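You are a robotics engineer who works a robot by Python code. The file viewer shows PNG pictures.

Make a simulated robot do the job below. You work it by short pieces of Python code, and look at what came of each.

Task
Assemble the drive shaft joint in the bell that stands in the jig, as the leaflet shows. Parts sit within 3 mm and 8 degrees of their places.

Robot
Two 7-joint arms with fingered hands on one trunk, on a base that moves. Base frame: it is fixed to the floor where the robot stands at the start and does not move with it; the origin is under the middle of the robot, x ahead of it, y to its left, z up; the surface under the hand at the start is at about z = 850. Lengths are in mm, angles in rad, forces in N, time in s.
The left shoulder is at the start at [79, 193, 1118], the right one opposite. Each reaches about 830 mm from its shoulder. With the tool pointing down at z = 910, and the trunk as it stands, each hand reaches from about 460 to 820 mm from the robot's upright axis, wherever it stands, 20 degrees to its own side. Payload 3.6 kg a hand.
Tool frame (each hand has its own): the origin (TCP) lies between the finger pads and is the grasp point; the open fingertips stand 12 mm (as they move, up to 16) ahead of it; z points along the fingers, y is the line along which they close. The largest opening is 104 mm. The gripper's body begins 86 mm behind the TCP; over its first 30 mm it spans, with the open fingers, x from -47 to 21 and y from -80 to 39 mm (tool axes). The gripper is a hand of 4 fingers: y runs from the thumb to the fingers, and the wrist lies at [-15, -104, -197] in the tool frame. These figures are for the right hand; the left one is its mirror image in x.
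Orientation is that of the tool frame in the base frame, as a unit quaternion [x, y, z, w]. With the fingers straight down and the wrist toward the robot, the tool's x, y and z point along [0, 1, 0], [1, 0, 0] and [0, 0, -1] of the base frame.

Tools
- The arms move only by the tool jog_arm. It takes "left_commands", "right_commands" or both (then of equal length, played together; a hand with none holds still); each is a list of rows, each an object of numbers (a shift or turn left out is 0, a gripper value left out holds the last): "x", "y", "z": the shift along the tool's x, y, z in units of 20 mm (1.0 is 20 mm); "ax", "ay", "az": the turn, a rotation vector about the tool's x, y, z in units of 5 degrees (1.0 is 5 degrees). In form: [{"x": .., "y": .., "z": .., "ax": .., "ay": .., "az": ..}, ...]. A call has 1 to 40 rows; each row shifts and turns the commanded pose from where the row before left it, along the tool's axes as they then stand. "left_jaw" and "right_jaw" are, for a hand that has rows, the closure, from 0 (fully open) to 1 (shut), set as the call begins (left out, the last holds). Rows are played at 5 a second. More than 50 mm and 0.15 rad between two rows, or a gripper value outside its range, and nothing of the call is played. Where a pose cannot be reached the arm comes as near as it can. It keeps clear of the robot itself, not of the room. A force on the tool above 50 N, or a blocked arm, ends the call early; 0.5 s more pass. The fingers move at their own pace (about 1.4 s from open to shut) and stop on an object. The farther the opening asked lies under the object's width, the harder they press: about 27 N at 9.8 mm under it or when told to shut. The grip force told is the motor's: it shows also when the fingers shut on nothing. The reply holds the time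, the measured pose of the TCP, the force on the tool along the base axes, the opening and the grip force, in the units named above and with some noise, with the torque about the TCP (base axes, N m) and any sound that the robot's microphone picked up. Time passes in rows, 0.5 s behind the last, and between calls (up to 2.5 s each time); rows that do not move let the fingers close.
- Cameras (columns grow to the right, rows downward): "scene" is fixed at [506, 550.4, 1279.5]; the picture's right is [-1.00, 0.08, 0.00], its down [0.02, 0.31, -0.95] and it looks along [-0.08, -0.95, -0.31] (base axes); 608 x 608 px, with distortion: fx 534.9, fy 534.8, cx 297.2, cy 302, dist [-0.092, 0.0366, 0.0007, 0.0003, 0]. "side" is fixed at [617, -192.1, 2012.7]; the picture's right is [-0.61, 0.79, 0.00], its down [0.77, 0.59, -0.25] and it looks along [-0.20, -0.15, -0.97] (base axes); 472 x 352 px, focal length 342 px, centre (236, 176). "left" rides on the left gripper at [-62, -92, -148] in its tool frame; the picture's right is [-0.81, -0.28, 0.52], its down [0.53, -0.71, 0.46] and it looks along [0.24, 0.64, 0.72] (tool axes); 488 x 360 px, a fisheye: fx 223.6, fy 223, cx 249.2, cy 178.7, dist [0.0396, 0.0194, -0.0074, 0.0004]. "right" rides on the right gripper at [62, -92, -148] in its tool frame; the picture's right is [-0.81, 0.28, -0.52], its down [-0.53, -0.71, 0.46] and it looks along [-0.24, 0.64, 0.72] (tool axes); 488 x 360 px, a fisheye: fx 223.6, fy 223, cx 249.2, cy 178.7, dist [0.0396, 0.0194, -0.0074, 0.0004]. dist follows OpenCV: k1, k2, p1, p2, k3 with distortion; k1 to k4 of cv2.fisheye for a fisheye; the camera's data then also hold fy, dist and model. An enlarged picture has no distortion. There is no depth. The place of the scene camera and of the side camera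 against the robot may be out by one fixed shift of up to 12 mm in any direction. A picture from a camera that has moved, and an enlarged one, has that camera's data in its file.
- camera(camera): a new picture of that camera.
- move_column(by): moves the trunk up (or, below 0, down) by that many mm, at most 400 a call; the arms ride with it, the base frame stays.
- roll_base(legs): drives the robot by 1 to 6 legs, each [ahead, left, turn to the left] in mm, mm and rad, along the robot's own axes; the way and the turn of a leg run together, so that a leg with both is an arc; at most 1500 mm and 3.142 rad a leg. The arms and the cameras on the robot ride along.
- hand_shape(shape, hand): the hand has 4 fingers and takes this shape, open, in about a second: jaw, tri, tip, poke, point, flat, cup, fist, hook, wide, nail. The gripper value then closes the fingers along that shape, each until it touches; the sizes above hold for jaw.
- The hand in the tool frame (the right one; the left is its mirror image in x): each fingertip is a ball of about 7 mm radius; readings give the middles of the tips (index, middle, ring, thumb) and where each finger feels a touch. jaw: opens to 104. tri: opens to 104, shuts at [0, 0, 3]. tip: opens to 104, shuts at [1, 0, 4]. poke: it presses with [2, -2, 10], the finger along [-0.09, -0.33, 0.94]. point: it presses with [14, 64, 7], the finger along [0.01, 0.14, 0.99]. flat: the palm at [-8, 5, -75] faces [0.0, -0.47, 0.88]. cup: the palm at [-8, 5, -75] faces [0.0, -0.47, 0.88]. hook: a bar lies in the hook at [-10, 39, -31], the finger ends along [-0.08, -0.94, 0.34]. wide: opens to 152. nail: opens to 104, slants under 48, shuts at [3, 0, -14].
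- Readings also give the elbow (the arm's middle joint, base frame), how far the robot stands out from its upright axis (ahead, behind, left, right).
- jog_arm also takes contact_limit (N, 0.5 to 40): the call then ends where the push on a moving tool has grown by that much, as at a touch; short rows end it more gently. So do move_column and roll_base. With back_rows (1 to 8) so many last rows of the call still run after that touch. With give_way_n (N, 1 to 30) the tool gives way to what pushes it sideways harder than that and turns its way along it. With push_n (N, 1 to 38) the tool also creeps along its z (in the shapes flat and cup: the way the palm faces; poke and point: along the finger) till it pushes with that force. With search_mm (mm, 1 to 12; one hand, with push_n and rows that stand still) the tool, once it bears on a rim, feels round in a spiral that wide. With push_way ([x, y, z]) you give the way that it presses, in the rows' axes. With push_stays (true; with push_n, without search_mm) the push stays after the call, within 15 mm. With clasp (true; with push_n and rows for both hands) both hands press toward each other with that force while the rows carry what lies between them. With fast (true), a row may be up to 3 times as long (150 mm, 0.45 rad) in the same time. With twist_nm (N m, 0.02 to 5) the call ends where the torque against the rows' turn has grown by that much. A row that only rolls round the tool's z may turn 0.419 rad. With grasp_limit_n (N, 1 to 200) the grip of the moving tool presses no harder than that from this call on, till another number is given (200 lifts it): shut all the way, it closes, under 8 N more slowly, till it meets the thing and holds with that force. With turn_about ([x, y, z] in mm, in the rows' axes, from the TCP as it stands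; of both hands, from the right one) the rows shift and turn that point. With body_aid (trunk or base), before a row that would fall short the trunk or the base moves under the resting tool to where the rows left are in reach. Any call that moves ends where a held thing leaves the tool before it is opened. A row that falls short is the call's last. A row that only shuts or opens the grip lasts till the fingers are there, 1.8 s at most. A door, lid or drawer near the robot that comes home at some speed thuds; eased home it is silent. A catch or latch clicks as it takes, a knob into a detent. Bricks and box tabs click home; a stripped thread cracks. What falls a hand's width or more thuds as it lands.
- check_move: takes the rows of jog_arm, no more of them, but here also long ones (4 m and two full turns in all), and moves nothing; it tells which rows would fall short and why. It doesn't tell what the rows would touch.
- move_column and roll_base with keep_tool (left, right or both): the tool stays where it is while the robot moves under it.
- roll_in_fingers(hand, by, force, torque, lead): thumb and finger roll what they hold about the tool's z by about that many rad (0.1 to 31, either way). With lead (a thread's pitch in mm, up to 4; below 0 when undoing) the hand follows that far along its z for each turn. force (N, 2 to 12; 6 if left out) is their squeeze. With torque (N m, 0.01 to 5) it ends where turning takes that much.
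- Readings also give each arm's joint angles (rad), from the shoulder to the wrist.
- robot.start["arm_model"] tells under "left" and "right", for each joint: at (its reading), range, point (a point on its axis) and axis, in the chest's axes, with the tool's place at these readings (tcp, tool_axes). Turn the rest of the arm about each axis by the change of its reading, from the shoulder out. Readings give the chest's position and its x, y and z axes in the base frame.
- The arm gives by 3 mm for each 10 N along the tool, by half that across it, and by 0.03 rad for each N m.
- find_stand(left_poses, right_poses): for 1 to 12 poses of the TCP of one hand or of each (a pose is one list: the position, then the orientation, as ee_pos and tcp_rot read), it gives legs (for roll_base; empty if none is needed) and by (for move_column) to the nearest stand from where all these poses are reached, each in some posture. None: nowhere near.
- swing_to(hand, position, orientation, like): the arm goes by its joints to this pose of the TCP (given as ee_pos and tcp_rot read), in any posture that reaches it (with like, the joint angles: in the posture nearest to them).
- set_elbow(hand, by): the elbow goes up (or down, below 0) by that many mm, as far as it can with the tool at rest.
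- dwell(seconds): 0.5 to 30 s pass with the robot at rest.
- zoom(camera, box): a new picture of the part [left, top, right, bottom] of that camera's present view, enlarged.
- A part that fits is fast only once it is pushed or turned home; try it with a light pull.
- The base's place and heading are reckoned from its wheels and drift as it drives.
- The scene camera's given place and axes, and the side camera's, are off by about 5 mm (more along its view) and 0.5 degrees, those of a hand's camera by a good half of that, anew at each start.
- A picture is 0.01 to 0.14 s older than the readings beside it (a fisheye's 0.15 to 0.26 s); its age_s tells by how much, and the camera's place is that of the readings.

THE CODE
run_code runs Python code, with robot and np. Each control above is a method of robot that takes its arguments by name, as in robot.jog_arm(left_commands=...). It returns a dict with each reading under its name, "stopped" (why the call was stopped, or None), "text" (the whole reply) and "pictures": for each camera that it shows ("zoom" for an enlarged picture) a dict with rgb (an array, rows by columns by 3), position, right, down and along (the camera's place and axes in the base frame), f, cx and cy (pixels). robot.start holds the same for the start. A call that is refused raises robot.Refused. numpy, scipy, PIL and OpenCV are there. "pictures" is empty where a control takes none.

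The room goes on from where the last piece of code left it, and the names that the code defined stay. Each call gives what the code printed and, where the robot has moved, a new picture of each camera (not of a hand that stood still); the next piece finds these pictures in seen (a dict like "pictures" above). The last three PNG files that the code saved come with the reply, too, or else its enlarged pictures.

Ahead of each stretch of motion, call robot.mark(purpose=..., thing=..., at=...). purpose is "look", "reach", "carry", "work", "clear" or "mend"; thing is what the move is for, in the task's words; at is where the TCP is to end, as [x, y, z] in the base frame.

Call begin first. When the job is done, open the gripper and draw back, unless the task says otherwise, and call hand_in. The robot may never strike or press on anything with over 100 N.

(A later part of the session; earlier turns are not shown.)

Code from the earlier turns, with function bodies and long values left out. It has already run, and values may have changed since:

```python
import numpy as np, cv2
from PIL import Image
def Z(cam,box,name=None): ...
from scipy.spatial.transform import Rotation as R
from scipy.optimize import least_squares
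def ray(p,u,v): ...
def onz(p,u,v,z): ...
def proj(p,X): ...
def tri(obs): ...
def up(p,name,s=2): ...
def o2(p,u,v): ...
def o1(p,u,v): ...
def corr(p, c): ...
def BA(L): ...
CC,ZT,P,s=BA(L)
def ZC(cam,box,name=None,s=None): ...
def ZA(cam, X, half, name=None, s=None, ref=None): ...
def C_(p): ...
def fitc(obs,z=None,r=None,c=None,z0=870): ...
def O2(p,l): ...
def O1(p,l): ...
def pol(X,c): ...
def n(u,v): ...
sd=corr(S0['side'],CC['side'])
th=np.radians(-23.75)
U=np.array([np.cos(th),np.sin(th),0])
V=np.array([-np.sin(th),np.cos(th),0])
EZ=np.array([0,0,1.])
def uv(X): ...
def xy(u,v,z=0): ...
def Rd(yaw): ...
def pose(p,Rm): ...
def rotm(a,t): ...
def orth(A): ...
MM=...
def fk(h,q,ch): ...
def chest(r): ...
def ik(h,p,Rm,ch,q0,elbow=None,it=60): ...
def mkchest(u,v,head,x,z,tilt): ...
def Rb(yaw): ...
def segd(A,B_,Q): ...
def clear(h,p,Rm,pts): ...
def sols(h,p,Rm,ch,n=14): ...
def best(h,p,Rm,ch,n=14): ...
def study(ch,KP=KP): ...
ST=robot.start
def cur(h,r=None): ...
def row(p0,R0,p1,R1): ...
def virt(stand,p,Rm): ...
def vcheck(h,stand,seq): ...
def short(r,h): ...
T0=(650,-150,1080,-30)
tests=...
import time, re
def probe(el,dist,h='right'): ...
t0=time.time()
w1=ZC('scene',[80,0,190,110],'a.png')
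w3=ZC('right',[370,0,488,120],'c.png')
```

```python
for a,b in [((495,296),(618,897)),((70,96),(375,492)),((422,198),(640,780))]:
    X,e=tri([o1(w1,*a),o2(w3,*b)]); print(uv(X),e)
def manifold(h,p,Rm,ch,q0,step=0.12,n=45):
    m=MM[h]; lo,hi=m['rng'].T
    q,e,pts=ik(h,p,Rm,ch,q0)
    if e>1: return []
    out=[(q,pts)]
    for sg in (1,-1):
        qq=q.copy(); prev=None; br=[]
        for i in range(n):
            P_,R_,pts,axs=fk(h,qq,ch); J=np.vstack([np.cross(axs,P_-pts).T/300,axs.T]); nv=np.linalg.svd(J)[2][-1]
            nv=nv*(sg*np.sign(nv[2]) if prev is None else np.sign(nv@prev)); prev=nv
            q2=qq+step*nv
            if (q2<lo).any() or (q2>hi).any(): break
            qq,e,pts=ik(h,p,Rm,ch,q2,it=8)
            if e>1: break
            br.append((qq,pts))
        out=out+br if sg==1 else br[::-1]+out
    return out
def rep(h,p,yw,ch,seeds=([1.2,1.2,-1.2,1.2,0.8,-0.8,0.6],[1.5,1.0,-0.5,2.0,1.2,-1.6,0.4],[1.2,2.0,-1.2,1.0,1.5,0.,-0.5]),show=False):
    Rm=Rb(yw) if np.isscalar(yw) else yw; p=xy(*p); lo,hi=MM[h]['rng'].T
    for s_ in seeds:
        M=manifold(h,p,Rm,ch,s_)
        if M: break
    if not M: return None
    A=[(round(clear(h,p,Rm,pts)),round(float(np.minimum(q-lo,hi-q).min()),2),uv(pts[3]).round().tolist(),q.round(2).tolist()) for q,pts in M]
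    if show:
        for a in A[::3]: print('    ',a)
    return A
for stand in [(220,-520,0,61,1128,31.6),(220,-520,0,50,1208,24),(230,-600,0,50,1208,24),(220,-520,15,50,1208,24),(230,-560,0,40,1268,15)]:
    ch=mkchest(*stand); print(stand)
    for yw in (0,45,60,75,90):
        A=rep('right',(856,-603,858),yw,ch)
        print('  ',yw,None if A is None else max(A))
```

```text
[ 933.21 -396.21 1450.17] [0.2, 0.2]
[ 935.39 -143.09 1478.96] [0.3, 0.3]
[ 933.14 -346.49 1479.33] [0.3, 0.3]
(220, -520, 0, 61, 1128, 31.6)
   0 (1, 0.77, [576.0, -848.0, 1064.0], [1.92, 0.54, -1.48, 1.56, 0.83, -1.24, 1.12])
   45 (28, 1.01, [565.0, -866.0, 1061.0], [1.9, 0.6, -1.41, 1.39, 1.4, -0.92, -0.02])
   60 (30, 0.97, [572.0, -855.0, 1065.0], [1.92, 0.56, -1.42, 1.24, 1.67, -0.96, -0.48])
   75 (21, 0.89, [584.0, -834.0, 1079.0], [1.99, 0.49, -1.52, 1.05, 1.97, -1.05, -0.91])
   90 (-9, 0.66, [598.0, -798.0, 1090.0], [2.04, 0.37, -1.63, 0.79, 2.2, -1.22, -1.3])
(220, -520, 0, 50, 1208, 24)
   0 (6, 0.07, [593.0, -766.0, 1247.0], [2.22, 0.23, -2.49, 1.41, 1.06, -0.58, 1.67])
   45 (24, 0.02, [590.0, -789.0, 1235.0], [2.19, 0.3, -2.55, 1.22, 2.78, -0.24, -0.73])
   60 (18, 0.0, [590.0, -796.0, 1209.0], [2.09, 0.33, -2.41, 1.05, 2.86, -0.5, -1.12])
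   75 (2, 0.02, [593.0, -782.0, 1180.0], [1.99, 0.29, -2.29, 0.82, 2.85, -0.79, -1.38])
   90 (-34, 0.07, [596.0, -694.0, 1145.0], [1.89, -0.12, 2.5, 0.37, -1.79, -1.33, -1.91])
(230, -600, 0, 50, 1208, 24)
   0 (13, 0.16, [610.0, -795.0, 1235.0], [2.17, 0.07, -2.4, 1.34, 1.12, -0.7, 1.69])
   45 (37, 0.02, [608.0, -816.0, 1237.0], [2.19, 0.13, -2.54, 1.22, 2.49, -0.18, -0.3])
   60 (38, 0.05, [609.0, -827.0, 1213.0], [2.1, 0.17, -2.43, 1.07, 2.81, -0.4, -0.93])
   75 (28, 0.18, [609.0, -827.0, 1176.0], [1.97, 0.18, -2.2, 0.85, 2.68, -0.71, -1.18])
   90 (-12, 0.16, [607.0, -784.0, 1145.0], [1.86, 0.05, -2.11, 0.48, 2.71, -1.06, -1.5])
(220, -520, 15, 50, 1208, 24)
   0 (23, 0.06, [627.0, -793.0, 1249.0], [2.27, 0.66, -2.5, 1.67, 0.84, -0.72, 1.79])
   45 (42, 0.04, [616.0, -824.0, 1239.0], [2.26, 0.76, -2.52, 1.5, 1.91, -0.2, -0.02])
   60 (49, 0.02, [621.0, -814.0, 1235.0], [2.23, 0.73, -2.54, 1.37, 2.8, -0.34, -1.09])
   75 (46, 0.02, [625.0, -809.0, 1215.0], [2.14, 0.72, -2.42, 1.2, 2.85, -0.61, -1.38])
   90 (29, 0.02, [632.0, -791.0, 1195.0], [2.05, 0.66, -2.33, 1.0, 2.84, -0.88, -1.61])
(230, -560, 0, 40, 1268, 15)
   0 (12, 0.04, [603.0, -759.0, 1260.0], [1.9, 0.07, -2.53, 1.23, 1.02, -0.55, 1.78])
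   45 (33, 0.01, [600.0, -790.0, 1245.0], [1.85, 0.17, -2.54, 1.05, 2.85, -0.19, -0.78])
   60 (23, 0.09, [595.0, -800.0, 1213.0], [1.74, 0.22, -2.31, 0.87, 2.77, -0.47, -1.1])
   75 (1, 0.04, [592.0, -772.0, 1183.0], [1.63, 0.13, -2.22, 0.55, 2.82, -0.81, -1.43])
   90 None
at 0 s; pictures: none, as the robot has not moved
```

```python
KL=[('cage',(865,-312,872),-49.5),('race',(856,1.5,888),15),('b-60',(487,-147,985),-60),('b-100',(474,-124,985),-100),('b-20',(487,-173,985),-20),('bhi',(487,-147,1080),-60),('tray',(433,167,866),-30),('band',(693,142,858),10),('plug',(533,-43,870),-50)]
for stand in [(150,-490,0,61,1128,31.6),(175,-490,0,50,1208,24),(175,-520,0,50,1208,24),(190,-490,0,40,1258,15)]:
    ch=mkchest(*stand); print(stand)
    for n_,p,yw in KL:
        A=rep('left',p,yw,ch)
        if A is None: print('  ',n_,None); continue
        b=max(A,key=lambda a:a[1]); print('  ',n_,b,'elbow z',min(a[2][2] for a in A),max(a[2][2] for a in A))
```

```text
(150, -490, 0, 61, 1128, 31.6)
   cage (59, 0.62, [523.0, -193.0, 1107.0], [2.11, 0.43, -1.79, 0.65, 2.22, -0.94, -0.85]) elbow z 1025.0 1148.0
   race (220, 0.43, [484.0, -117.0, 1120.0], [2.19, 0.7, -2.12, 0.47, 2.07, -0.76, -0.03]) elbow z 1060.0 1136.0
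   b-60 (148, 0.36, [179.0, 11.0, 1093.0], [2.53, 1.84, -1.67, 2.15, 2.06, -1.38, -0.7]) elbow z 1065.0 1310.0
   b-100 (179, 0.45, [219.0, 10.0, 1178.0], [1.12, 1.8, -0.52, 1.9, 2.42, -1.54, -1.54]) elbow z 1102.0 1299.0
   b-20 (143, 0.03, [172.0, 2.0, 1045.0], [2.93, 1.95, -1.91, 2.49, 1.58, -1.43, 0.25]) elbow z 1045.0 1361.0
   bhi (187, 0.49, [201.0, 14.0, 1139.0], [2.0, 1.74, -0.9, 2.02, 2.24, -1.52, -0.6]) elbow z 1107.0 1309.0
   tray (358, 0.64, [168.0, 10.0, 1098.0], [2.3, 1.86, -1.85, 1.07, 2.23, -1.31, -1.43]) elbow z 1041.0 1171.0
   band (347, 0.84, [341.0, -6.0, 1104.0], [2.04, 1.29, -1.71, 0.87, 1.91, -0.77, -0.36]) elbow z 985.0 1167.0
   plug (210, 0.75, [193.0, 14.0, 1109.0], [2.2, 1.78, -1.79, 1.76, 2.09, -1.06, -1.07]) elbow z 1051.0 1233.0
(175, -490, 0, 50, 1208, 24)
   cage (59, 0.65, [531.0, -187.0, 1144.0], [1.81, 0.45, -1.72, 0.68, 2.16, -0.82, -0.89]) elbow z 1061.0 1190.0
   race (232, 0.5, [490.0, -107.0, 1164.0], [1.9, 0.74, -2.03, 0.53, 1.99, -0.61, 0.01]) elbow z 1091.0 1181.0
   b-60 (148, 0.3, [169.0, -4.0, 1121.0], [2.66, 2.0, -2.11, 2.21, 1.86, -1.34, -0.78]) elbow z 1081.0 1370.0
   b-100 (179, 0.54, [221.0, 15.0, 1207.0], [1.8, 1.74, -1.46, 1.97, 2.22, -1.46, -1.57]) elbow z 1141.0 1365.0
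   b-20 None
   bhi (187, 0.34, [191.0, 8.0, 1156.0], [2.6, 1.88, -1.76, 2.18, 2.06, -1.49, -0.64]) elbow z 1133.0 1394.0
   tray (387, 0.33, [199.0, 12.0, 1174.0], [2.16, 1.8, -2.22, 0.98, 2.53, -1.13, -1.69]) elbow z 1090.0 1200.0
   band (364, 0.78, [359.0, -10.0, 1153.0], [1.62, 1.25, -1.62, 0.82, 2.08, -0.6, -0.5]) elbow z 1035.0 1190.0
   plug (210, 0.64, [219.0, 15.0, 1194.0], [1.85, 1.73, -1.88, 1.72, 2.23, -0.81, -1.3]) elbow z 1098.0 1269.0
(175, -520, 0, 50, 1208, 24)
   cage (59, 0.58, [529.0, -212.0, 1143.0], [1.81, 0.47, -1.72, 0.62, 2.21, -0.87, -0.99]) elbow z 1071.0 1183.0
   race None
   b-60 (148, 0.4, [162.0, -31.0, 1138.0], [2.53, 1.99, -2.0, 2.12, 1.93, -1.33, -0.9]) elbow z 1087.0 1359.0
   b-100 (179, 0.56, [223.0, -17.0, 1238.0], [1.26, 1.78, -1.02, 1.88, 2.31, -1.44, -1.73]) elbow z 1138.0 1363.0
   b-20 (143, 0.05, [139.0, -70.0, 1055.0], [2.85, 2.25, -2.14, 2.47, 1.38, -1.4, -0.03]) elbow z 1039.0 1407.0
   bhi (187, 0.43, [185.0, -22.0, 1160.0], [2.53, 1.89, -1.71, 2.08, 2.08, -1.52, -0.75]) elbow z 1127.0 1381.0
   tray (380, 0.64, [256.0, -15.0, 1181.0], [1.4, 1.59, -1.87, 0.67, -0.11, 1.23, 1.2]) elbow z 1177.0 1198.0
   band (327, 0.43, [395.0, -59.0, 1141.0], [1.65, 1.12, -1.73, 0.47, 2.41, -0.71, -0.81]) elbow z 1085.0 1154.0
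   plug (210, 0.58, [222.0, -15.0, 1189.0], [1.95, 1.72, -1.97, 1.6, 2.28, -0.88, -1.39]) elbow z 1117.0 1256.0
(190, -490, 0, 40, 1258, 15)
   cage (59, 0.52, [537.0, -207.0, 1169.0], [1.57, 0.38, -1.78, 0.55, 2.3, -0.77, -1.04]) elbow z 1107.0 1199.0
   race (217, 0.29, [507.0, -135.0, 1179.0], [1.62, 0.62, -2.27, 0.32, 2.48, -0.54, -0.24]) elbow z 1148.0 1181.0
   b-60 (148, 0.32, [161.0, -7.0, 1174.0], [2.42, 2.03, -2.22, 2.2, 1.79, -1.19, -0.89]) elbow z 1079.0 1393.0
   b-100 (179, 0.55, [225.0, 15.0, 1237.0], [2.01, 1.74, -1.96, 1.96, 2.12, -1.39, -1.63]) elbow z 1163.0 1395.0
   b-20 None
   bhi (187, 0.29, [186.0, -4.0, 1162.0], [2.67, 2.01, -2.07, 2.22, 1.91, -1.5, -0.69]) elbow z 1124.0 1436.0
   tray (408, 0.81, [260.0, 15.0, 1232.0], [0.87, 1.59, -1.68, 0.84, 0.09, 1.06, 1.07]) elbow z 1229.0 1244.0
   band (364, 0.63, [378.0, -23.0, 1172.0], [1.25, 1.16, -1.45, 0.67, 2.2, -0.56, -0.67]) elbow z 1084.0 1198.0
   plug (210, 0.48, [247.0, 16.0, 1240.0], [1.68, 1.65, -2.05, 1.64, 2.38, -0.67, -1.49]) elbow z 1222.0 1281.0
at 0 s; pictures: none, as the robot has not moved
```

```python
ZT=849.3
RES=0.5; U0,V0=330,-860; NU,NV=1220,2400
gu,gv=np.meshgrid(U0+RES*np.arange(NU),V0+RES*np.arange(NV),indexing='ij')
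G=gu[...,None]*U+gv[...,None]*V+ZT*EZ
acc=np.zeros((NU,NV,3),np.float32); wt=np.zeros((NU,NV),np.float32)
puv=proj(sd,G[::20,::20].reshape(-1,3)); nt=0
for y0 in range(0,352,62):
    for x0 in range(50,400,84):
        y0=min(y0,352-70); box=[x0,y0,x0+94,y0+70]
        if not ((puv[:,0]>box[0])&(puv[:,0]<box[2])&(puv[:,1]>box[1])&(puv[:,1]<box[3])).any(): continue
        q=ZC('side',box); nt+=1
        m=proj(q,G.reshape(-1,3)).reshape(NU,NV,2).astype(np.float32)
        w=np.clip(np.minimum(np.minimum(m[...,0],471-m[...,0]),np.minimum(m[...,1],351-m[...,1])),0,20)
        acc+=cv2.remap(q['rgb'],m[...,0],m[...,1],cv2.INTER_LINEAR)*w[...,None]; wt+=w
ORTHO=(acc/np.maximum(wt,1e-6)[...,None]).astype(np.uint8); print(nt)
Image.fromarray(ORTHO[::-1,::-1]).resize((1600,813)).save('a.png')
```

```text
21
at 0 s; pictures: a.png
```

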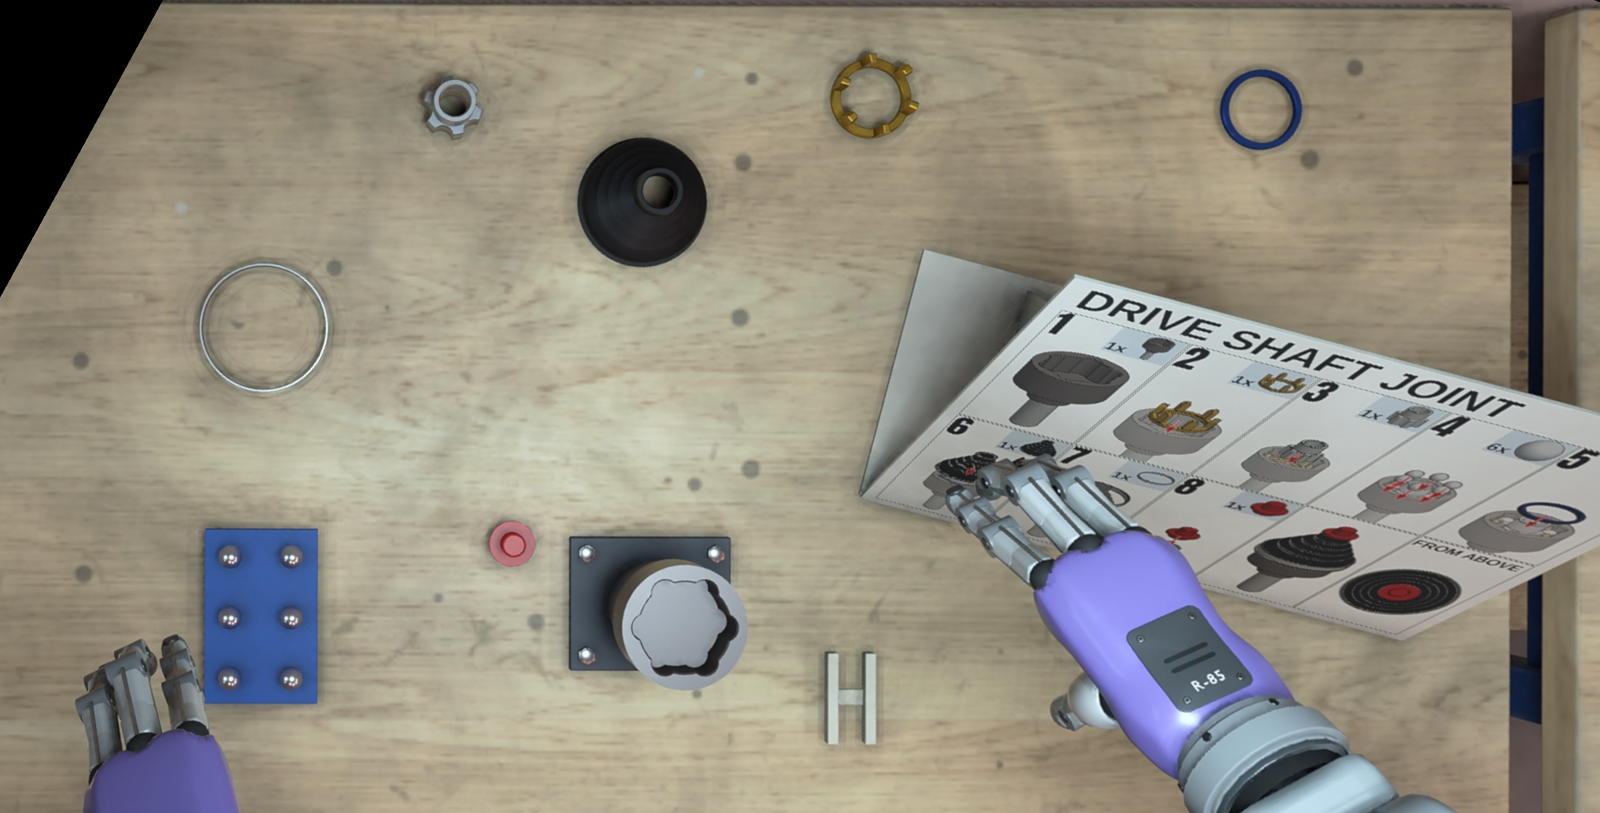

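```python
def upd(r,show=True,hands=('left',)):
    global ST
    ST=dict(ST); ST.update({k:v for k,v in r.items() if k!='pictures'})
    if show:
        print('stopped:',r['stopped'],'t',r.get('time_s'))
        for h in hands:
            p,Rm=cur(h); yw=np.degrees(np.arctan2(Rm[:,1]@V,Rm[:,1]@U))
            print(h,'uv',uv(p),'yaw %.1f'%yw,'tilt',np.degrees(Rm[:2,2]).round(2),'F',ST[h+'_ft_force'],'T',ST[h+'_torque'],'gap',ST[h+'_finger_gap'],'grip',ST[h+'_grasp_force'],'elbow',uv(ST[h+'_elbow']).round(),'q',np.round(ST[h+'_joint angles'],2))
            print('  tips',ST[h+'_fingertips'])
        ex={k:v for k,v in r.items() if k not in robot.start and k!='pictures'}
        if ex: print('  extra',ex)
    return r
def leg_to(u,v,hd):
    x,y,a=ST['robot x, y, heading']; d=xy(u,v)[:2]-[x,y]; t=np.radians(hd)+th-a
    m=a+t/2; k=1 if abs(t)<1e-6 else (t/2)/np.sin(t/2)
    return [float(k*(np.cos(m)*d[0]+np.sin(m)*d[1])),float(k*(-np.sin(m)*d[0]+np.cos(m)*d[1])),float(t)]
lg=leg_to(155,-490,0); print(lg)
robot.mark(purpose='reach',thing='cage (stand at the bench)',at=[666,-634,869])
r=upd(robot.roll_base(legs=[lg]),hands=('left','right'))
print(r['text'])
print(uv(ST['robot x, y, heading'][:2]))
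```

```text
[49.818137314480445, -511.8027029586205, -0.4125156973486533]
stopped: None t 5.2
left uv [ 638.02 -529.59 1248.2 ] yaw 1.2 tilt [0. 0.] F [-0.2, -0.4, 0.0] T [0.0, -0.01, 0.03] gap 103.6 grip 0.1 elbow [ 499. -283. 1281.] q [ 2.62  0.1  -1.07  1.38  1.31 -2.01  1.19]
  tips [[-5.7, 58.6, 3.4], [10.2, 58.7, 4.2], [28.5, 59.8, 0.1], [-0.7, -58.7, 1.6]]
right uv [ 554.04 -932.65 1234.4 ] yaw 1.1 tilt [0.1  0.06] F [0.9, -0.4, -0.2] T [-0.02, 0.0, -0.03] gap 103.4 grip 0.1 elbow [ 248. -973. 1230.] q [ 0.76  1.87  0.58  1.57  1.84 -1.69  0.16]
  tips [[6.4, 57.6, 2.8], [-11.4, 59.2, 3.8], [-28.4, 58.8, -0.4], [0.0, -58.9, 2.3]]
time_s: 5.2
left_ee_pos: [370.7, -741.7, 1248.2]
left_tcp_rot: [0.832, 0.555, 0.0, 0.0]
left_ft_force: [-0.2, -0.4, 0.0]
left_torque: [0.0, -0.01, 0.03]
left_finger_gap: 103.6
left_grasp_force: 0.1
left_shape: jaw
left_fingertips: [[-5.7, 58.6, 3.4], [10.2, 58.7, 4.2], [28.5, 59.8, 0.1], [-0.7, -58.7, 1.6]]
left_joint angles: [2.618, 0.096, -1.072, 1.382, 1.311, -2.011, 1.189]
left_elbow: [343.1, -460.4, 1281.2]
right_ee_pos: [131.5, -1076.8, 1234.4]
right_tcp_rot: [0.832, 0.554, 0.001, 0.0]
right_ft_force: [0.9, -0.4, -0.2]
right_torque: [-0.02, 0.0, -0.03]
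right_finger_gap: 103.4
right_grasp_force: 0.1
right_shape: jaw
right_fingertips: [[6.4, 57.6, 2.8], [-11.4, 59.2, 3.8], [-28.4, 58.8, -0.4], [0.0, -58.9, 2.3]]
right_joint angles: [0.756, 1.869, 0.578, 1.567, 1.841, -1.686, 0.159]
right_elbow: [-165.2, -990.0, 1229.7]
trunk travel left (down, up): [-350.0, 186.0]
robot x, y, heading: [-53.7, -512.0, -0.391]
stands out: [558.0, 273.0, 269.0, 557.0]
chest position: [4.4, -531.4, 1129.0]
chest axes: [[0.7853, -0.3289, -0.5245], [0.3861, 0.9224, -0.0002], [0.4839, -0.2023, 0.8514]]
[ 157.05 -490.27    0.  ]
at 5 s; pictures: scene, right, left, side
```

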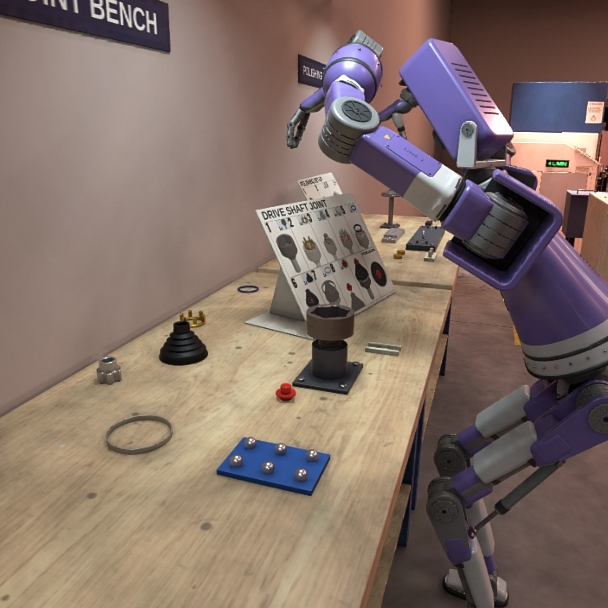

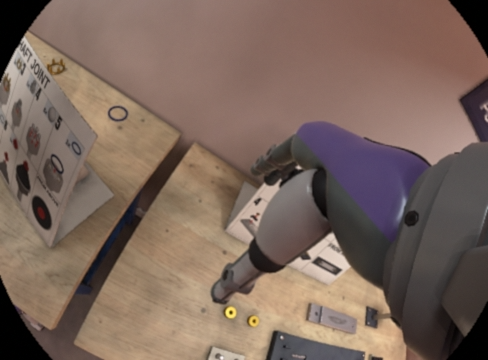

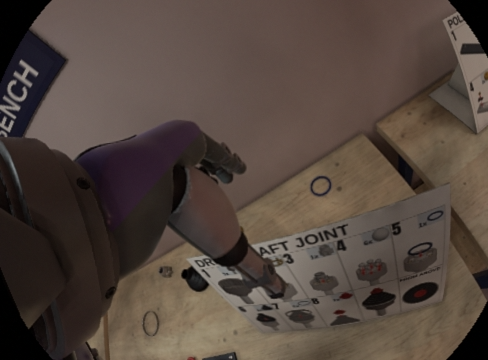

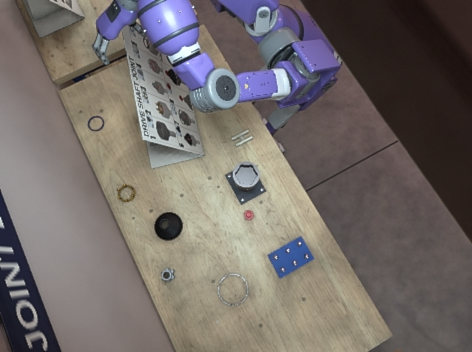

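```python
def woodmask(rgb):
    f=cv2.GaussianBlur(rgb,(0,0),2).astype(np.float32)+1; r_,g_,b_=f[...,0],f[...,1],f[...,2]
    return ((g_/r_>0.76)&(g_/r_<1.06)&(b_/g_<0.93)&(b_/g_>0.55)&(g_>45)).astype(np.uint8)
def hp(rgb,s1=1.5,s2=12):
    g=np.log(cv2.cvtColor(rgb,cv2.COLOR_RGB2GRAY).astype(np.float32)+8); return cv2.GaussianBlur(g,(0,0),s1)-cv2.GaussianBlur(g,(0,0),s2)
OM=cv2.morphologyEx(woodmask(ORTHO),cv2.MORPH_CLOSE,np.ones((31,31),np.uint8))
def blank(u,v,r): cv2.circle(OM,(int((v-V0)/RES),int((u-U0)/RES)),int(r/RES),0,-1)
for a in [(865,-315,45),(856,0,38),(693,142,58),(787,-141,60),(856,-603,40),(533,-43,28)]: blank(*a)
OM[:int((345-U0)/RES)]=0; OM[int((922-U0)/RES):]=0; OM[:,:int((-780-V0)/RES)]=0
OM[int((375-U0)/RES):int((460-U0)/RES),int((-325-V0)/RES):int((-270-V0)/RES)]=0
cv2.fillPoly(OM,[np.int32([[(v-V0)/RES,(u-U0)/RES] for u,v in [(560,-295),(762,-345),(745,-480),(625,-860),(440,-860),(440,-700)]])],0)
OM=cv2.erode(OM,np.ones((21,21),np.uint8)); OH=hp(ORTHO)
def matches(p,search=8,half=36,step=40,thr=0.55):
    m=proj(p,G[::4,::4].reshape(-1,3)).reshape(NU//4,NV//4,2).astype(np.float32)
    front=((G[::4,::4]-p['position'])@p['along'])>0.3*np.linalg.norm(G[::4,::4]-p['position'],axis=2)
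    m[~front]=-1e4
    xx,yy=np.meshgrid(np.arange(NV,dtype=np.float32)/4,np.arange(NU,dtype=np.float32)/4)
    H_,W_=p['rgb'].shape[:2]
    ok=cv2.remap((front&(m[...,0]>2)&(m[...,0]<W_-3)&(m[...,1]>2)&(m[...,1]<H_-3)).astype(np.float32),xx,yy,cv2.INTER_LINEAR)>0.999
    m=cv2.remap(m,xx,yy,cv2.INTER_LINEAR) if False else np.stack([ndi.map_coordinates(m[...,k],[yy,xx],order=1,mode='nearest') for k in range(2)],-1)
    w=cv2.remap(p['rgb'],m[...,0],m[...,1],cv2.INTER_CUBIC); wm=cv2.erode(cv2.morphologyEx(woodmask(w),cv2.MORPH_CLOSE,np.ones((25,25),np.uint8))*ok.astype(np.uint8),np.ones((15,15),np.uint8))
    wh=hp(w); s_=int(search/RES); out=[]
    for i in range(half+s_,NU-half-s_,step):
        for j in range(half+s_,NV-half-s_,step):
            if not wm[i-half:i+half,j-half:j+half].all() or not OM[i-half:i+half,j-half:j+half].all(): continue
            c=cv2.matchTemplate(OH[i-half-s_:i+half+s_,j-half-s_:j+half+s_],wh[i-half:i+half,j-half:j+half],cv2.TM_CCOEFF_NORMED)
            a,b=np.unravel_index(c.argmax(),c.shape)
            if c[a,b]<thr or a in(0,2*s_) or b in(0,2*s_): continue
            caa=c[a-1,b]-2*c[a,b]+c[a+1,b]; cbb=c[a,b-1]-2*c[a,b]+c[a,b+1]
            da=(c[a-1,b]-c[a+1,b])/(2*caa); db=(c[a,b-1]-c[a,b+1])/(2*cbb)
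            X=xy(U0+RES*(i+a+da-s_),V0+RES*(j+b+db-s_),ZT); X0=xy(U0+RES*i,V0+RES*j,ZT)
            out.append((X,X0,*proj(p,X0)[0],c[a,b]))
    return out
from scipy import ndimage as ndi
def tiles(cam,boxes): return [ZC(cam,b) for b in boxes]
tl=tiles('left',[[270,130,400,230],[90,240,200,360],[160,280,260,360]])+tiles('right',[[20,50,110,140],[80,70,190,190]])
for p in tl:
    M=matches(p,search=20)
    if M:
        D=np.array([uv(a[0]-a[1])[:2] for a in M]); print(p['cam'],len(M),np.median(D,0),D.std(0),uv(np.mean([a[0] for a in M],0)))
    else: print(p['cam'],0)
Image.fromarray((ORTHO*(0.4+0.6*OM[...,None])).astype(np.uint8)[::-1,::-1]).resize((800,406)).save('a.png')
```

```text
left 75 [ -4.61 -14.11] [1.43 1.1 ] [ 807.42 -632.    849.3 ]
left 218 [  6.65 -16.63] [1.78 1.24] [699.92  89.34 849.3 ]
left 145 [  5.08 -15.3 ] [1.5  2.17] [666.99 -57.2  849.3 ]
right 31 [ -0.17 -14.39] [1.26 0.43] [ 853.88 -462.16  849.3 ]
right 70 [ -3.8 -12.8] [1.49 1.03] [ 803.9  -658.59  849.3 ]
at 5 s; pictures: a.png
```

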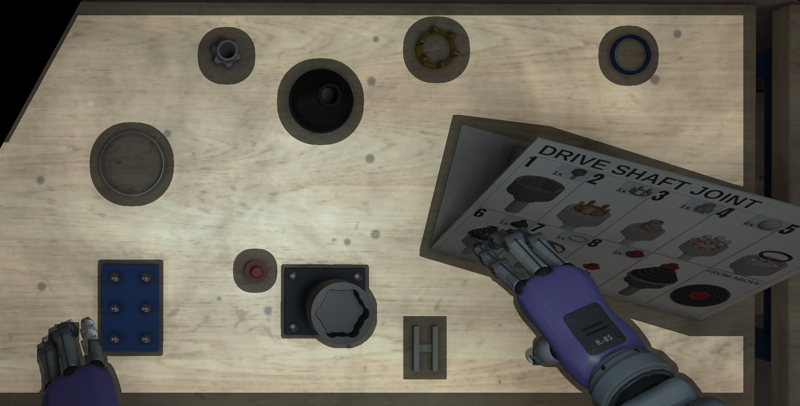

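```python
DR=np.zeros(4)  # tx,ty,dtheta,tz about PIV
PIV=np.r_[ST['robot x, y, heading'][:2],0.]
def toW(p,Rm=None,dr=None):
    dr=DR if dr is None else dr; Rz=rotm(EZ,dr[2]); p=Rz@(np.array(p,float)-PIV)+PIV+np.array([dr[0],dr[1],dr[3]])
    return p if Rm is None else (p,Rz@Rm)
def toO(p): return rotm(EZ,-DR[2])@(np.array(p,float)-PIV-np.array([DR[0],DR[1],DR[3]]))+PIV
def world(raw,c=None,dr=None):
    q=corr(raw,CC[raw['cam']] if c is None else c)
    if raw['cam'] in('left','right'):
        p,A=toW(q['position'],np.stack([q['right'],q['down'],q['along']],1),dr); q['position']=p; q['right'],q['down'],q['along']=A.T
    q['raw']=raw; return q
def ZC(cam,box,name=None,s=None):
    p=Z(cam,[int(round(b)) for b in box]); p['cam']=cam; q=world(p)
    if name: up(q,name,s or (2 if cam!='scene' else 1))
    return q
def CAM(cam):
    p=robot.camera(camera=cam)['pictures'][cam]; p['cam']=cam; return world(p)
def cur(h,r=None):
    r=r or ST; return toW(r[h+'_ee_pos'],R.from_quat(r[h+'_tcp_rot']).as_matrix())
def chestW(): return toW(*chest(ST))
def angres(q,M):
    X=np.array([m[0] for m in M])-q['position']; px=np.array([m[2:4] for m in M])
    d=np.stack([(px[:,0]-q['cx'])/q['f'],(px[:,1]-q['cy'])/q['f'],np.ones(len(M))],1)@np.stack([q['right'],q['down'],q['along']])
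    d/=np.linalg.norm(d,axis=1)[:,None]; return np.cross(d,X)
data=[(p['raw'],matches(p,search=25)) for p in tl]
def res(x): return np.concatenate([angres(world(raw,dr=np.r_[x,0]),M).ravel() for raw,M in data])
s=least_squares(res,np.zeros(3),loss='soft_l1',f_scale=0.5,x_scale=[1,1,.002]); DR=np.r_[s.x,0]; print(DR[:2],np.degrees(DR[2]))
for raw,M in data:
    p=world(raw); M=matches(p); D=np.array([uv(a[0]-a[1])[:2] for a in M]); print(p['cam'],len(M),np.median(D,0),D.std(0))
for i in range(3):
    r=robot.camera(camera='left'); print(r.keys(), r['pictures']['left']['position'])
```

```text
[-4.07 -6.22] -0.7902794252774629
left 79 [-1.27  2.37] [0.2  0.76]
left 234 [-0.21 -1.97] [0.26 0.51]
left 144 [ 0.06 -1.2 ] [0.18 0.42]
right 37 [0.82 2.57] [0.28 0.79]
right 77 [0.13 3.49] [0.25 0.42]
dict_keys(['stopped', 'text', 'taken', 'pictures']) [ 261.9 -763.  1397.2]
dict_keys(['stopped', 'text', 'taken', 'pictures']) [ 261.9 -763.  1397.2]
dict_keys(['stopped', 'text', 'taken', 'pictures']) [ 261.9 -763.  1397.2]
at 5 s; pictures: none, as the robot has not moved
```

```python
r=upd(robot.hand_shape(shape='tip',hand='left'))
from scipy.interpolate import PchipInterpolator
from scipy.spatial.transform import Slerp
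def W(u,v,z,yaw=None,Rm=None): return (xy(u,v,z),Rb(yaw) if Rm is None else Rm)
def path(h,wps,vmax=40,wmax=6.5,start=None,ease=True,vend=None):
    # smooth path through waypoints -> list of poses, one per row
    p0,R0=start if start is not None else cur(h)
    Ps=np.array([p0]+[w[0] for w in wps]); Rs=[R0]+[w[1] for w in wps]
    rv=[np.zeros(3)]
    ang=np.array([np.degrees(R.from_matrix(Rs[i].T@Rs[i+1]).magnitude()) for i in range(len(wps))])
    seg=np.maximum(np.maximum(np.linalg.norm(np.diff(Ps,axis=0),axis=1)/vmax,ang/wmax),1e-3)
    s_=np.r_[0,np.cumsum(seg)]
    fp=PchipInterpolator(s_,Ps) if len(wps)>1 else (lambda t:Ps[0]+np.outer(t/s_[-1],Ps[1]-Ps[0]))
    sl=Slerp(s_,R.from_matrix(np.array(Rs)))
    for extra in range(0,40):
        n=int(np.ceil(s_[-1]+(1.5 if ease and s_[-1]>1.5 else 0)))+extra
        w=np.ones(n)
        if ease and n>=4: w[0]=0.55; w[-1]=0.35; w[-2]=0.7
        t=np.clip(np.cumsum(w)/w.sum()*s_[-1],0,s_[-1])
        PP=fp(t); RR=sl(t).as_matrix()
        if np.linalg.norm(np.diff(np.vstack([p0,PP]),axis=0),axis=1).max()<49: break
    return (p0,R0),list(zip(PP,RR))
def torows(st,poses):
    rows=[]; p0,R0=st
    for p,Rm in poses: rows.append(row(p0,R0,p,Rm)); p0,R0=p,Rm
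    return rows
def sim(h,poses,q=None,verbose=True):
    ch=chestW(); q=np.array(ST[h+'_joint angles'] if q is None else q); out=[]
    for p,Rm in poses:
        q,e,pts=ik(h,p,Rm,ch,q); out.append((round(e,1),round(clear(h,p,Rm,pts)),uv(pts[3]).round()))
    if verbose: print('sim err',max(o[0] for o in out),'min leaflet clearance',min(o[1] for o in out),'lowest elbow',min(o[2][2] for o in out),'end elbow',out[-1][2],q.round(2))
    return out
def chk(h,wps,**k):
    st,po=path(h,wps,**k); rows=torows(st,po); sim(h,po)
    r=robot.check_move(**{h+'_commands':rows}); print(len(rows),'rows:',short(r,h)); return rows
def go(h,wps,jaw=None,still=0,kw={},show=True,**k):
    st,po=path(h,wps,**k); rows=torows(st,po)+[dict(x=0)]*still
    a={h+'_commands':rows}; a.update(kw)
    if jaw is not None: a[h+'_jaw']=float(jaw)
    return upd(robot.jog_arm(**a),hands=(h,),show=show)
print(uv(cur('left')[0]))
CAGE=np.array([666.2,-633.9,ZT]); print(uv(CAGE))
wp=[W(700,-370,1225,-20),W(785,-250,1100,-42),W(835,-280,960,-49.5)]
chk('left',wp);
```

```text
stopped: None t 6.1
left uv [ 636.05 -543.95 1248.2 ] yaw 0.4 tilt [0. 0.] F [-0.1, 0.3, -0.3] T [0.01, -0.01, 0.01] gap 98.0 grip 0.0 elbow [ 499. -283. 1281.] q [ 2.62  0.1  -1.07  1.38  1.31 -2.01  1.19]
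  tips [[0.0, 58.0, 1.6], [9.6, -3.9, -46.3], [25.2, -7.4, -52.6], [-0.7, -58.7, 1.6]]
[ 636.05 -543.95 1248.2 ]
[ 865.08 -311.91  849.3 ]
sim err 0.0 min leaflet clearance 70 lowest elbow 1081.0 end elbow [ 503. -146. 1081.] [ 1.92  0.59 -0.94  0.97  1.48 -1.34 -0.59]
15 rows: ok
at 7 s; pictures: scene, left, side
```

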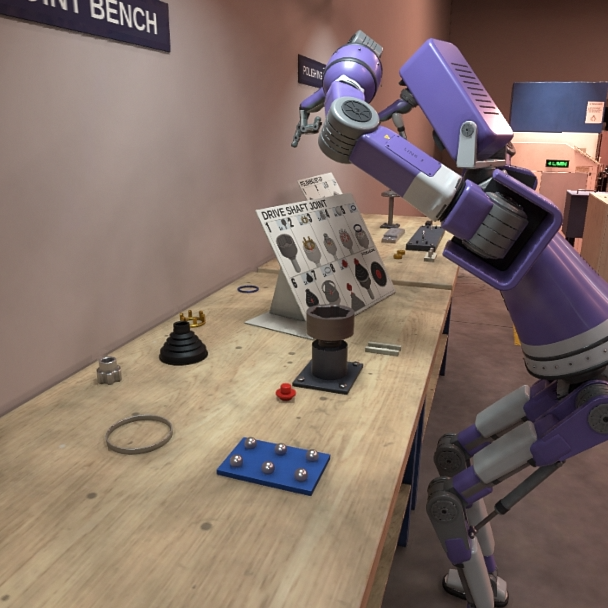

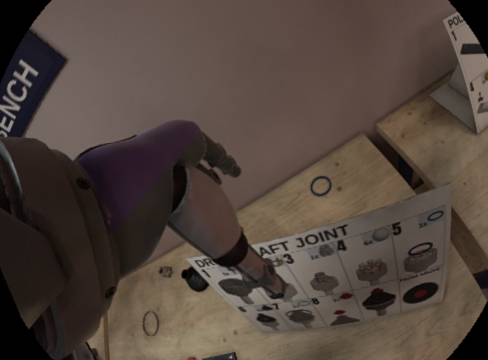

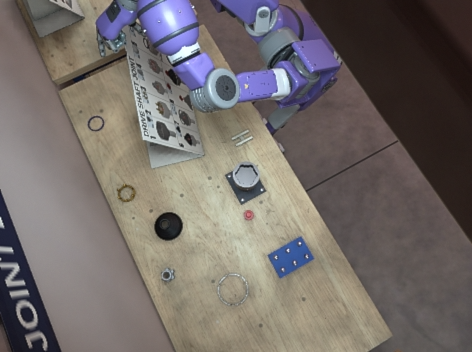

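```python
robot.mark(purpose='reach',thing='cage',at=[float(a) for a in toO(CAGE+[0,0,22])])
wp=[W(700,-370,1225,-20),W(785,-250,1100,-42),W(845,-290,935,-49.5)]
go('left',wp,jaw=0.27)
print(ST['chest position'],ST['robot x, y, heading'])
```

```text
stopped: None t 11.7
left uv [ 845.8 -288.7  936.2] yaw -49.3 tilt [0. 0.] F [0.1, 0.6, -0.7] T [0.01, 0.02, -0.01] gap 72.7 grip 0.0 elbow [ 505. -142. 1082.] q [ 1.94  0.56 -1.05  0.9   1.54 -1.26 -0.62]
  tips [[-0.1, 45.2, 3.7], [8.7, -4.9, -47.6], [23.8, -7.6, -55.1], [0.7, -45.8, 3.2]]
  extra {"left joints allow a turn about the tool's z of": [0.349, -2.269]}
[4.1, -532.4, 1129.6] [-53.7, -512.2, -0.391]
at 12 s; pictures: scene, left, side
```

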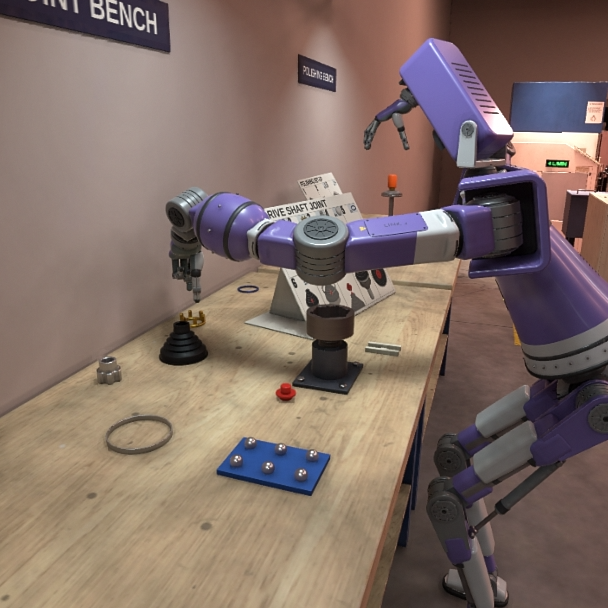

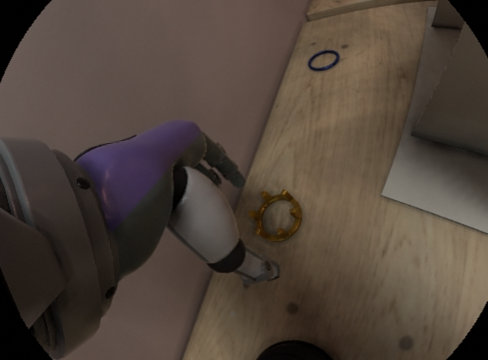

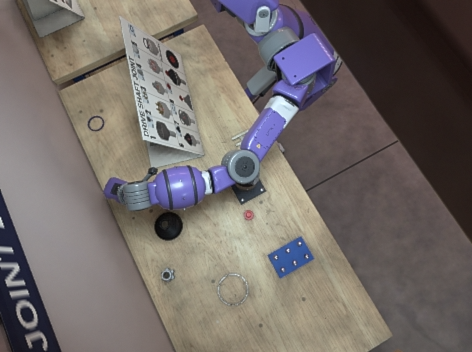

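```python
def tipsW(h):
    p,Rm=cur(h); return np.array([p+Rm@np.array(t) for t in ST[h+'_fingertips']])
def draw(p,name,items,s=2):
    im=cv2.resize(p['rgb'],None,fx=s,fy=s,interpolation=cv2.INTER_CUBIC).copy()
    for it in items:
        pts=(proj(p,it[0])+0.5)*s-0.5; col=it[1] if len(it)>1 else (0,255,0)
        for a in pts:
            if np.abs(a).max()<5000: cv2.circle(im,(int(round(a[0]*8)),int(round(a[1]*8))),10,col,-1,cv2.LINE_AA,3)
    Image.fromarray(im).save(name)
def circ(c,r,n=48,Rm=np.eye(3),a0=0): a=np.radians(a0)+np.arange(n)*2*np.pi/n; return np.array(c)+r*np.stack([np.cos(a),np.sin(a),0*a],1)@Rm.T
def sph(p,c,r,n=20):
    d=c-p['position']; d/=np.linalg.norm(d); a=np.cross(d,p['down']); a/=np.linalg.norm(a); return circ(c,r,n,np.stack([a,np.cross(d,a),d],1))
def tipitems(p,h,idx=(0,3)): T=tipsW(h); return [(sph(p,T[i],7),(0,255,255)) for i in idx]
cageit=[(circ(CAGE+[0,0,4],30),(0,255,0)),(circ(CAGE+[0,0,24.5],26.5,6,a0=46.8),(255,0,0))]
h1=ZC('left',[205,160,335,290]); draw(h1,'a.png',cageit+tipitems(h1,'left'))
c1=ZC('scene',[150,245,240,335]); draw(c1,'b.png',cageit+tipitems(c1,'left'),1.5)
s1=ZC('side',[90,155,180,222]); draw(s1,'c.png',cageit+tipitems(s1,'left'))
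tl2=tiles('left',[[290,20,420,150],[290,150,400,270],[230,260,340,360],[330,240,450,360]])
for p in tl2:
    M=matches(p); D=np.array([uv(a[0]-a[1])[:2] for a in M]); print(len(M),np.median(D,0),D.std(0),uv(np.mean([a[0] for a in M],0)))
```

```text
63 [-1.91  6.08] [0.58 1.12] [ 793.41 -578.27  849.3 ]
8 [-1.88  2.76] [0.23 0.34] [ 789.18 -331.2   849.3 ]
2 [-3.04  1.62] [0.47 0.99] [ 862.96 -212.38  849.3 ]
28 [-0.73  1.55] [0.47 0.39] [ 702.29 -243.82  849.3 ]
at 12 s; pictures: a.png, b.png, c.png
```

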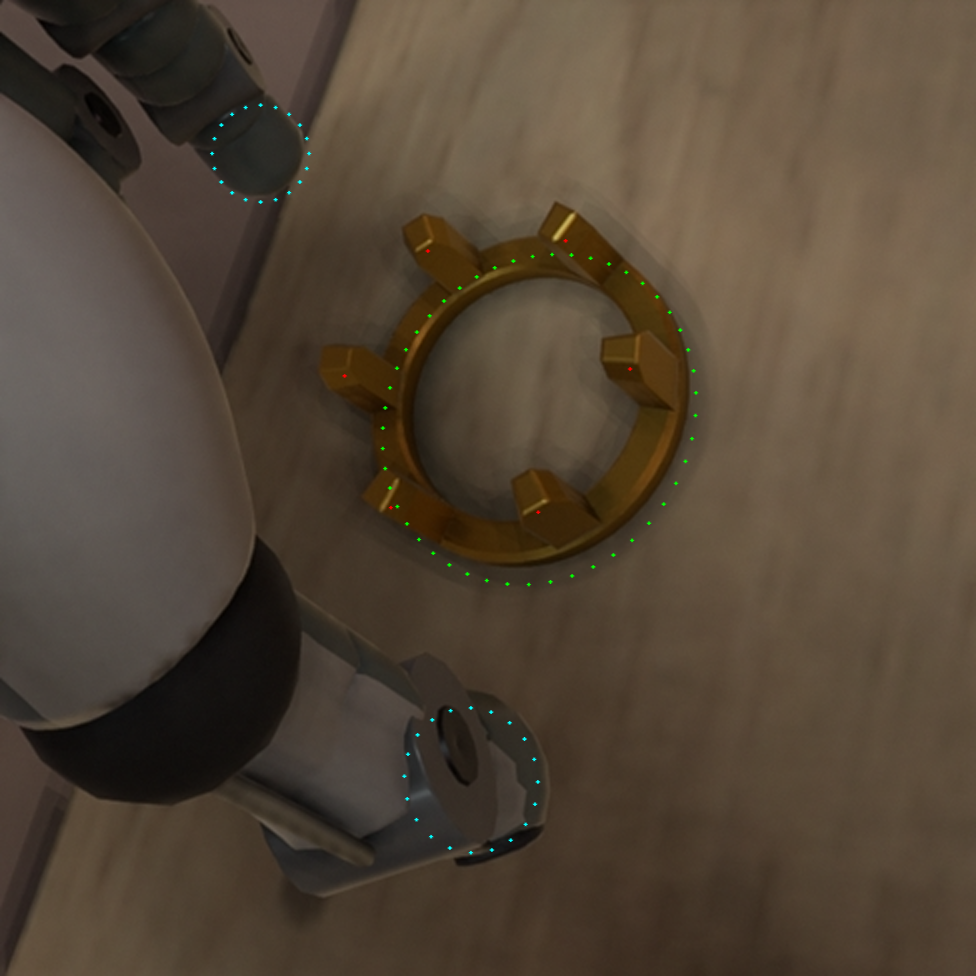

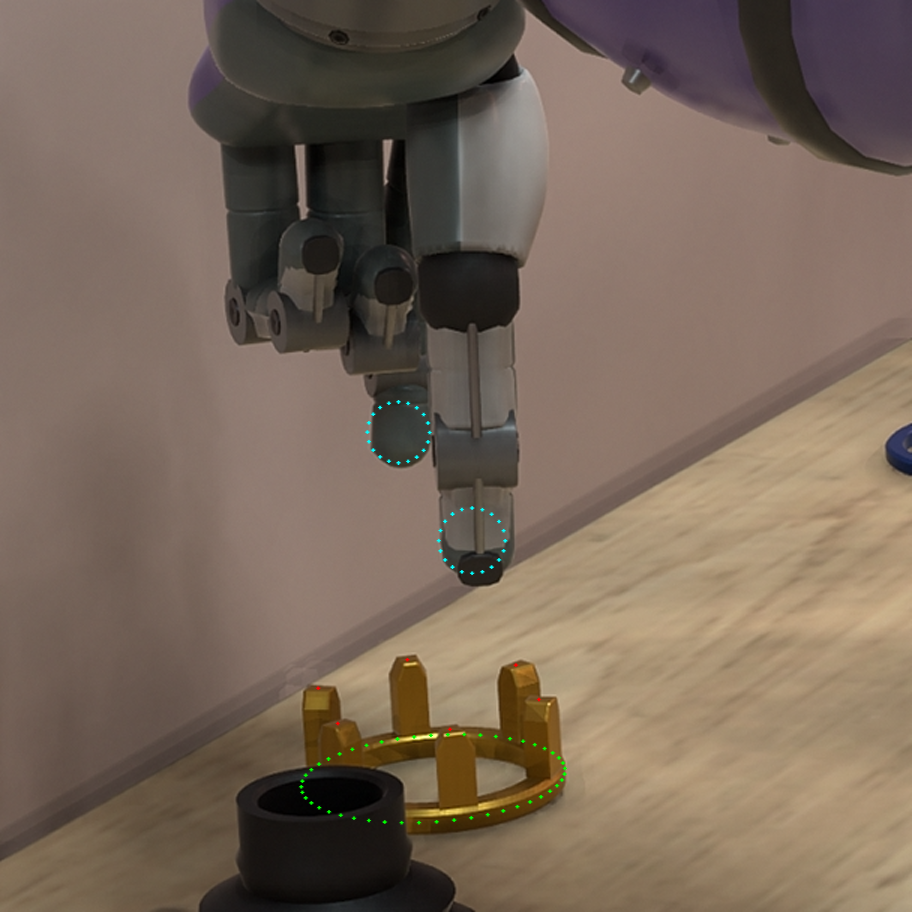

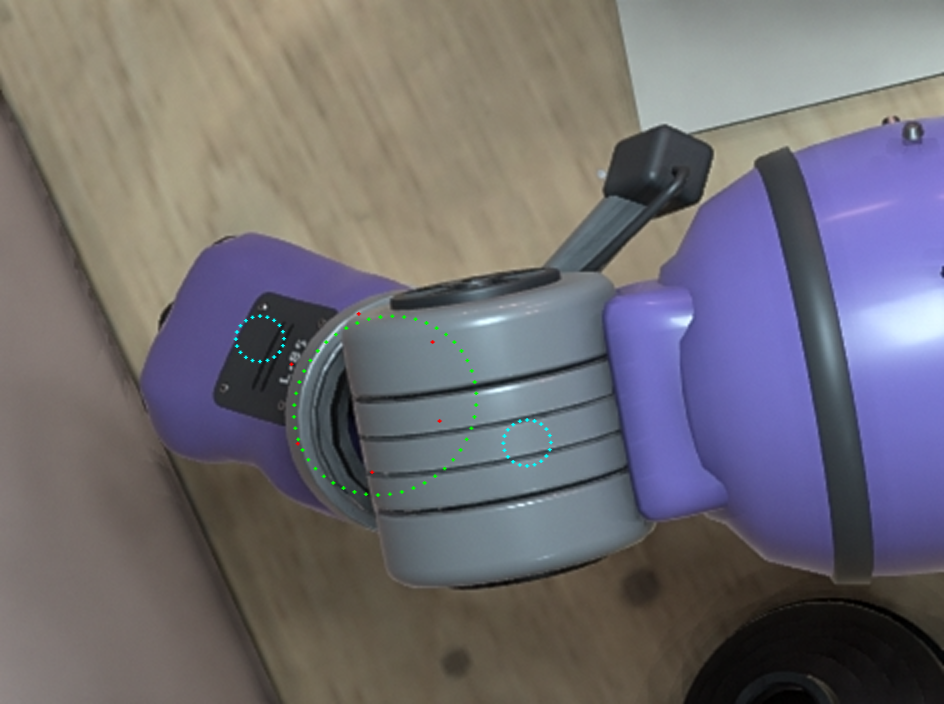

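```python
def ZA(cam,X,half,ref=None):
    p=ref if ref is not None else CAM(cam)
    u,v=proj(p,X)[0]; H,W_=p['rgb'].shape[:2]
    hw=half*(W_/H if cam=='side' else 1)
    u=min(max(u,hw),W_-hw); v=min(max(v,half),H-half)
    return ZC(cam,[u-hw,v-half,u+hw,v+half])
def bright(p,g=0.55):
    q=dict(p); q['rgb']=(255*(p['rgb']/255.)**g).astype(np.uint8); return q
T=tipsW('left')
h2=ZA('left',T[0],30); draw(bright(h2),'a.png',tipitems(h2,'left'))
c2=ZA('scene',(T[0]+T[3])/2,25); draw(bright(c2,.7),'b.png',tipitems(c2,'left'),1.5)
r2=ZA('right',(T[0]+CAGE)/2,35); draw(bright(r2,.7),'c.png',tipitems(r2,'left')+cageit)
print(proj(h2,T[0])*2+.5,proj(c2,T[[0,3]])*1.5+.25,h2['f'],c2['f'])
```

```text
[[484.03 484.73]] [[402.32 357.66]
 [534.77 552.65]] 1790.9 6418.1
at 12 s; pictures: a.png, b.png, c.png
```

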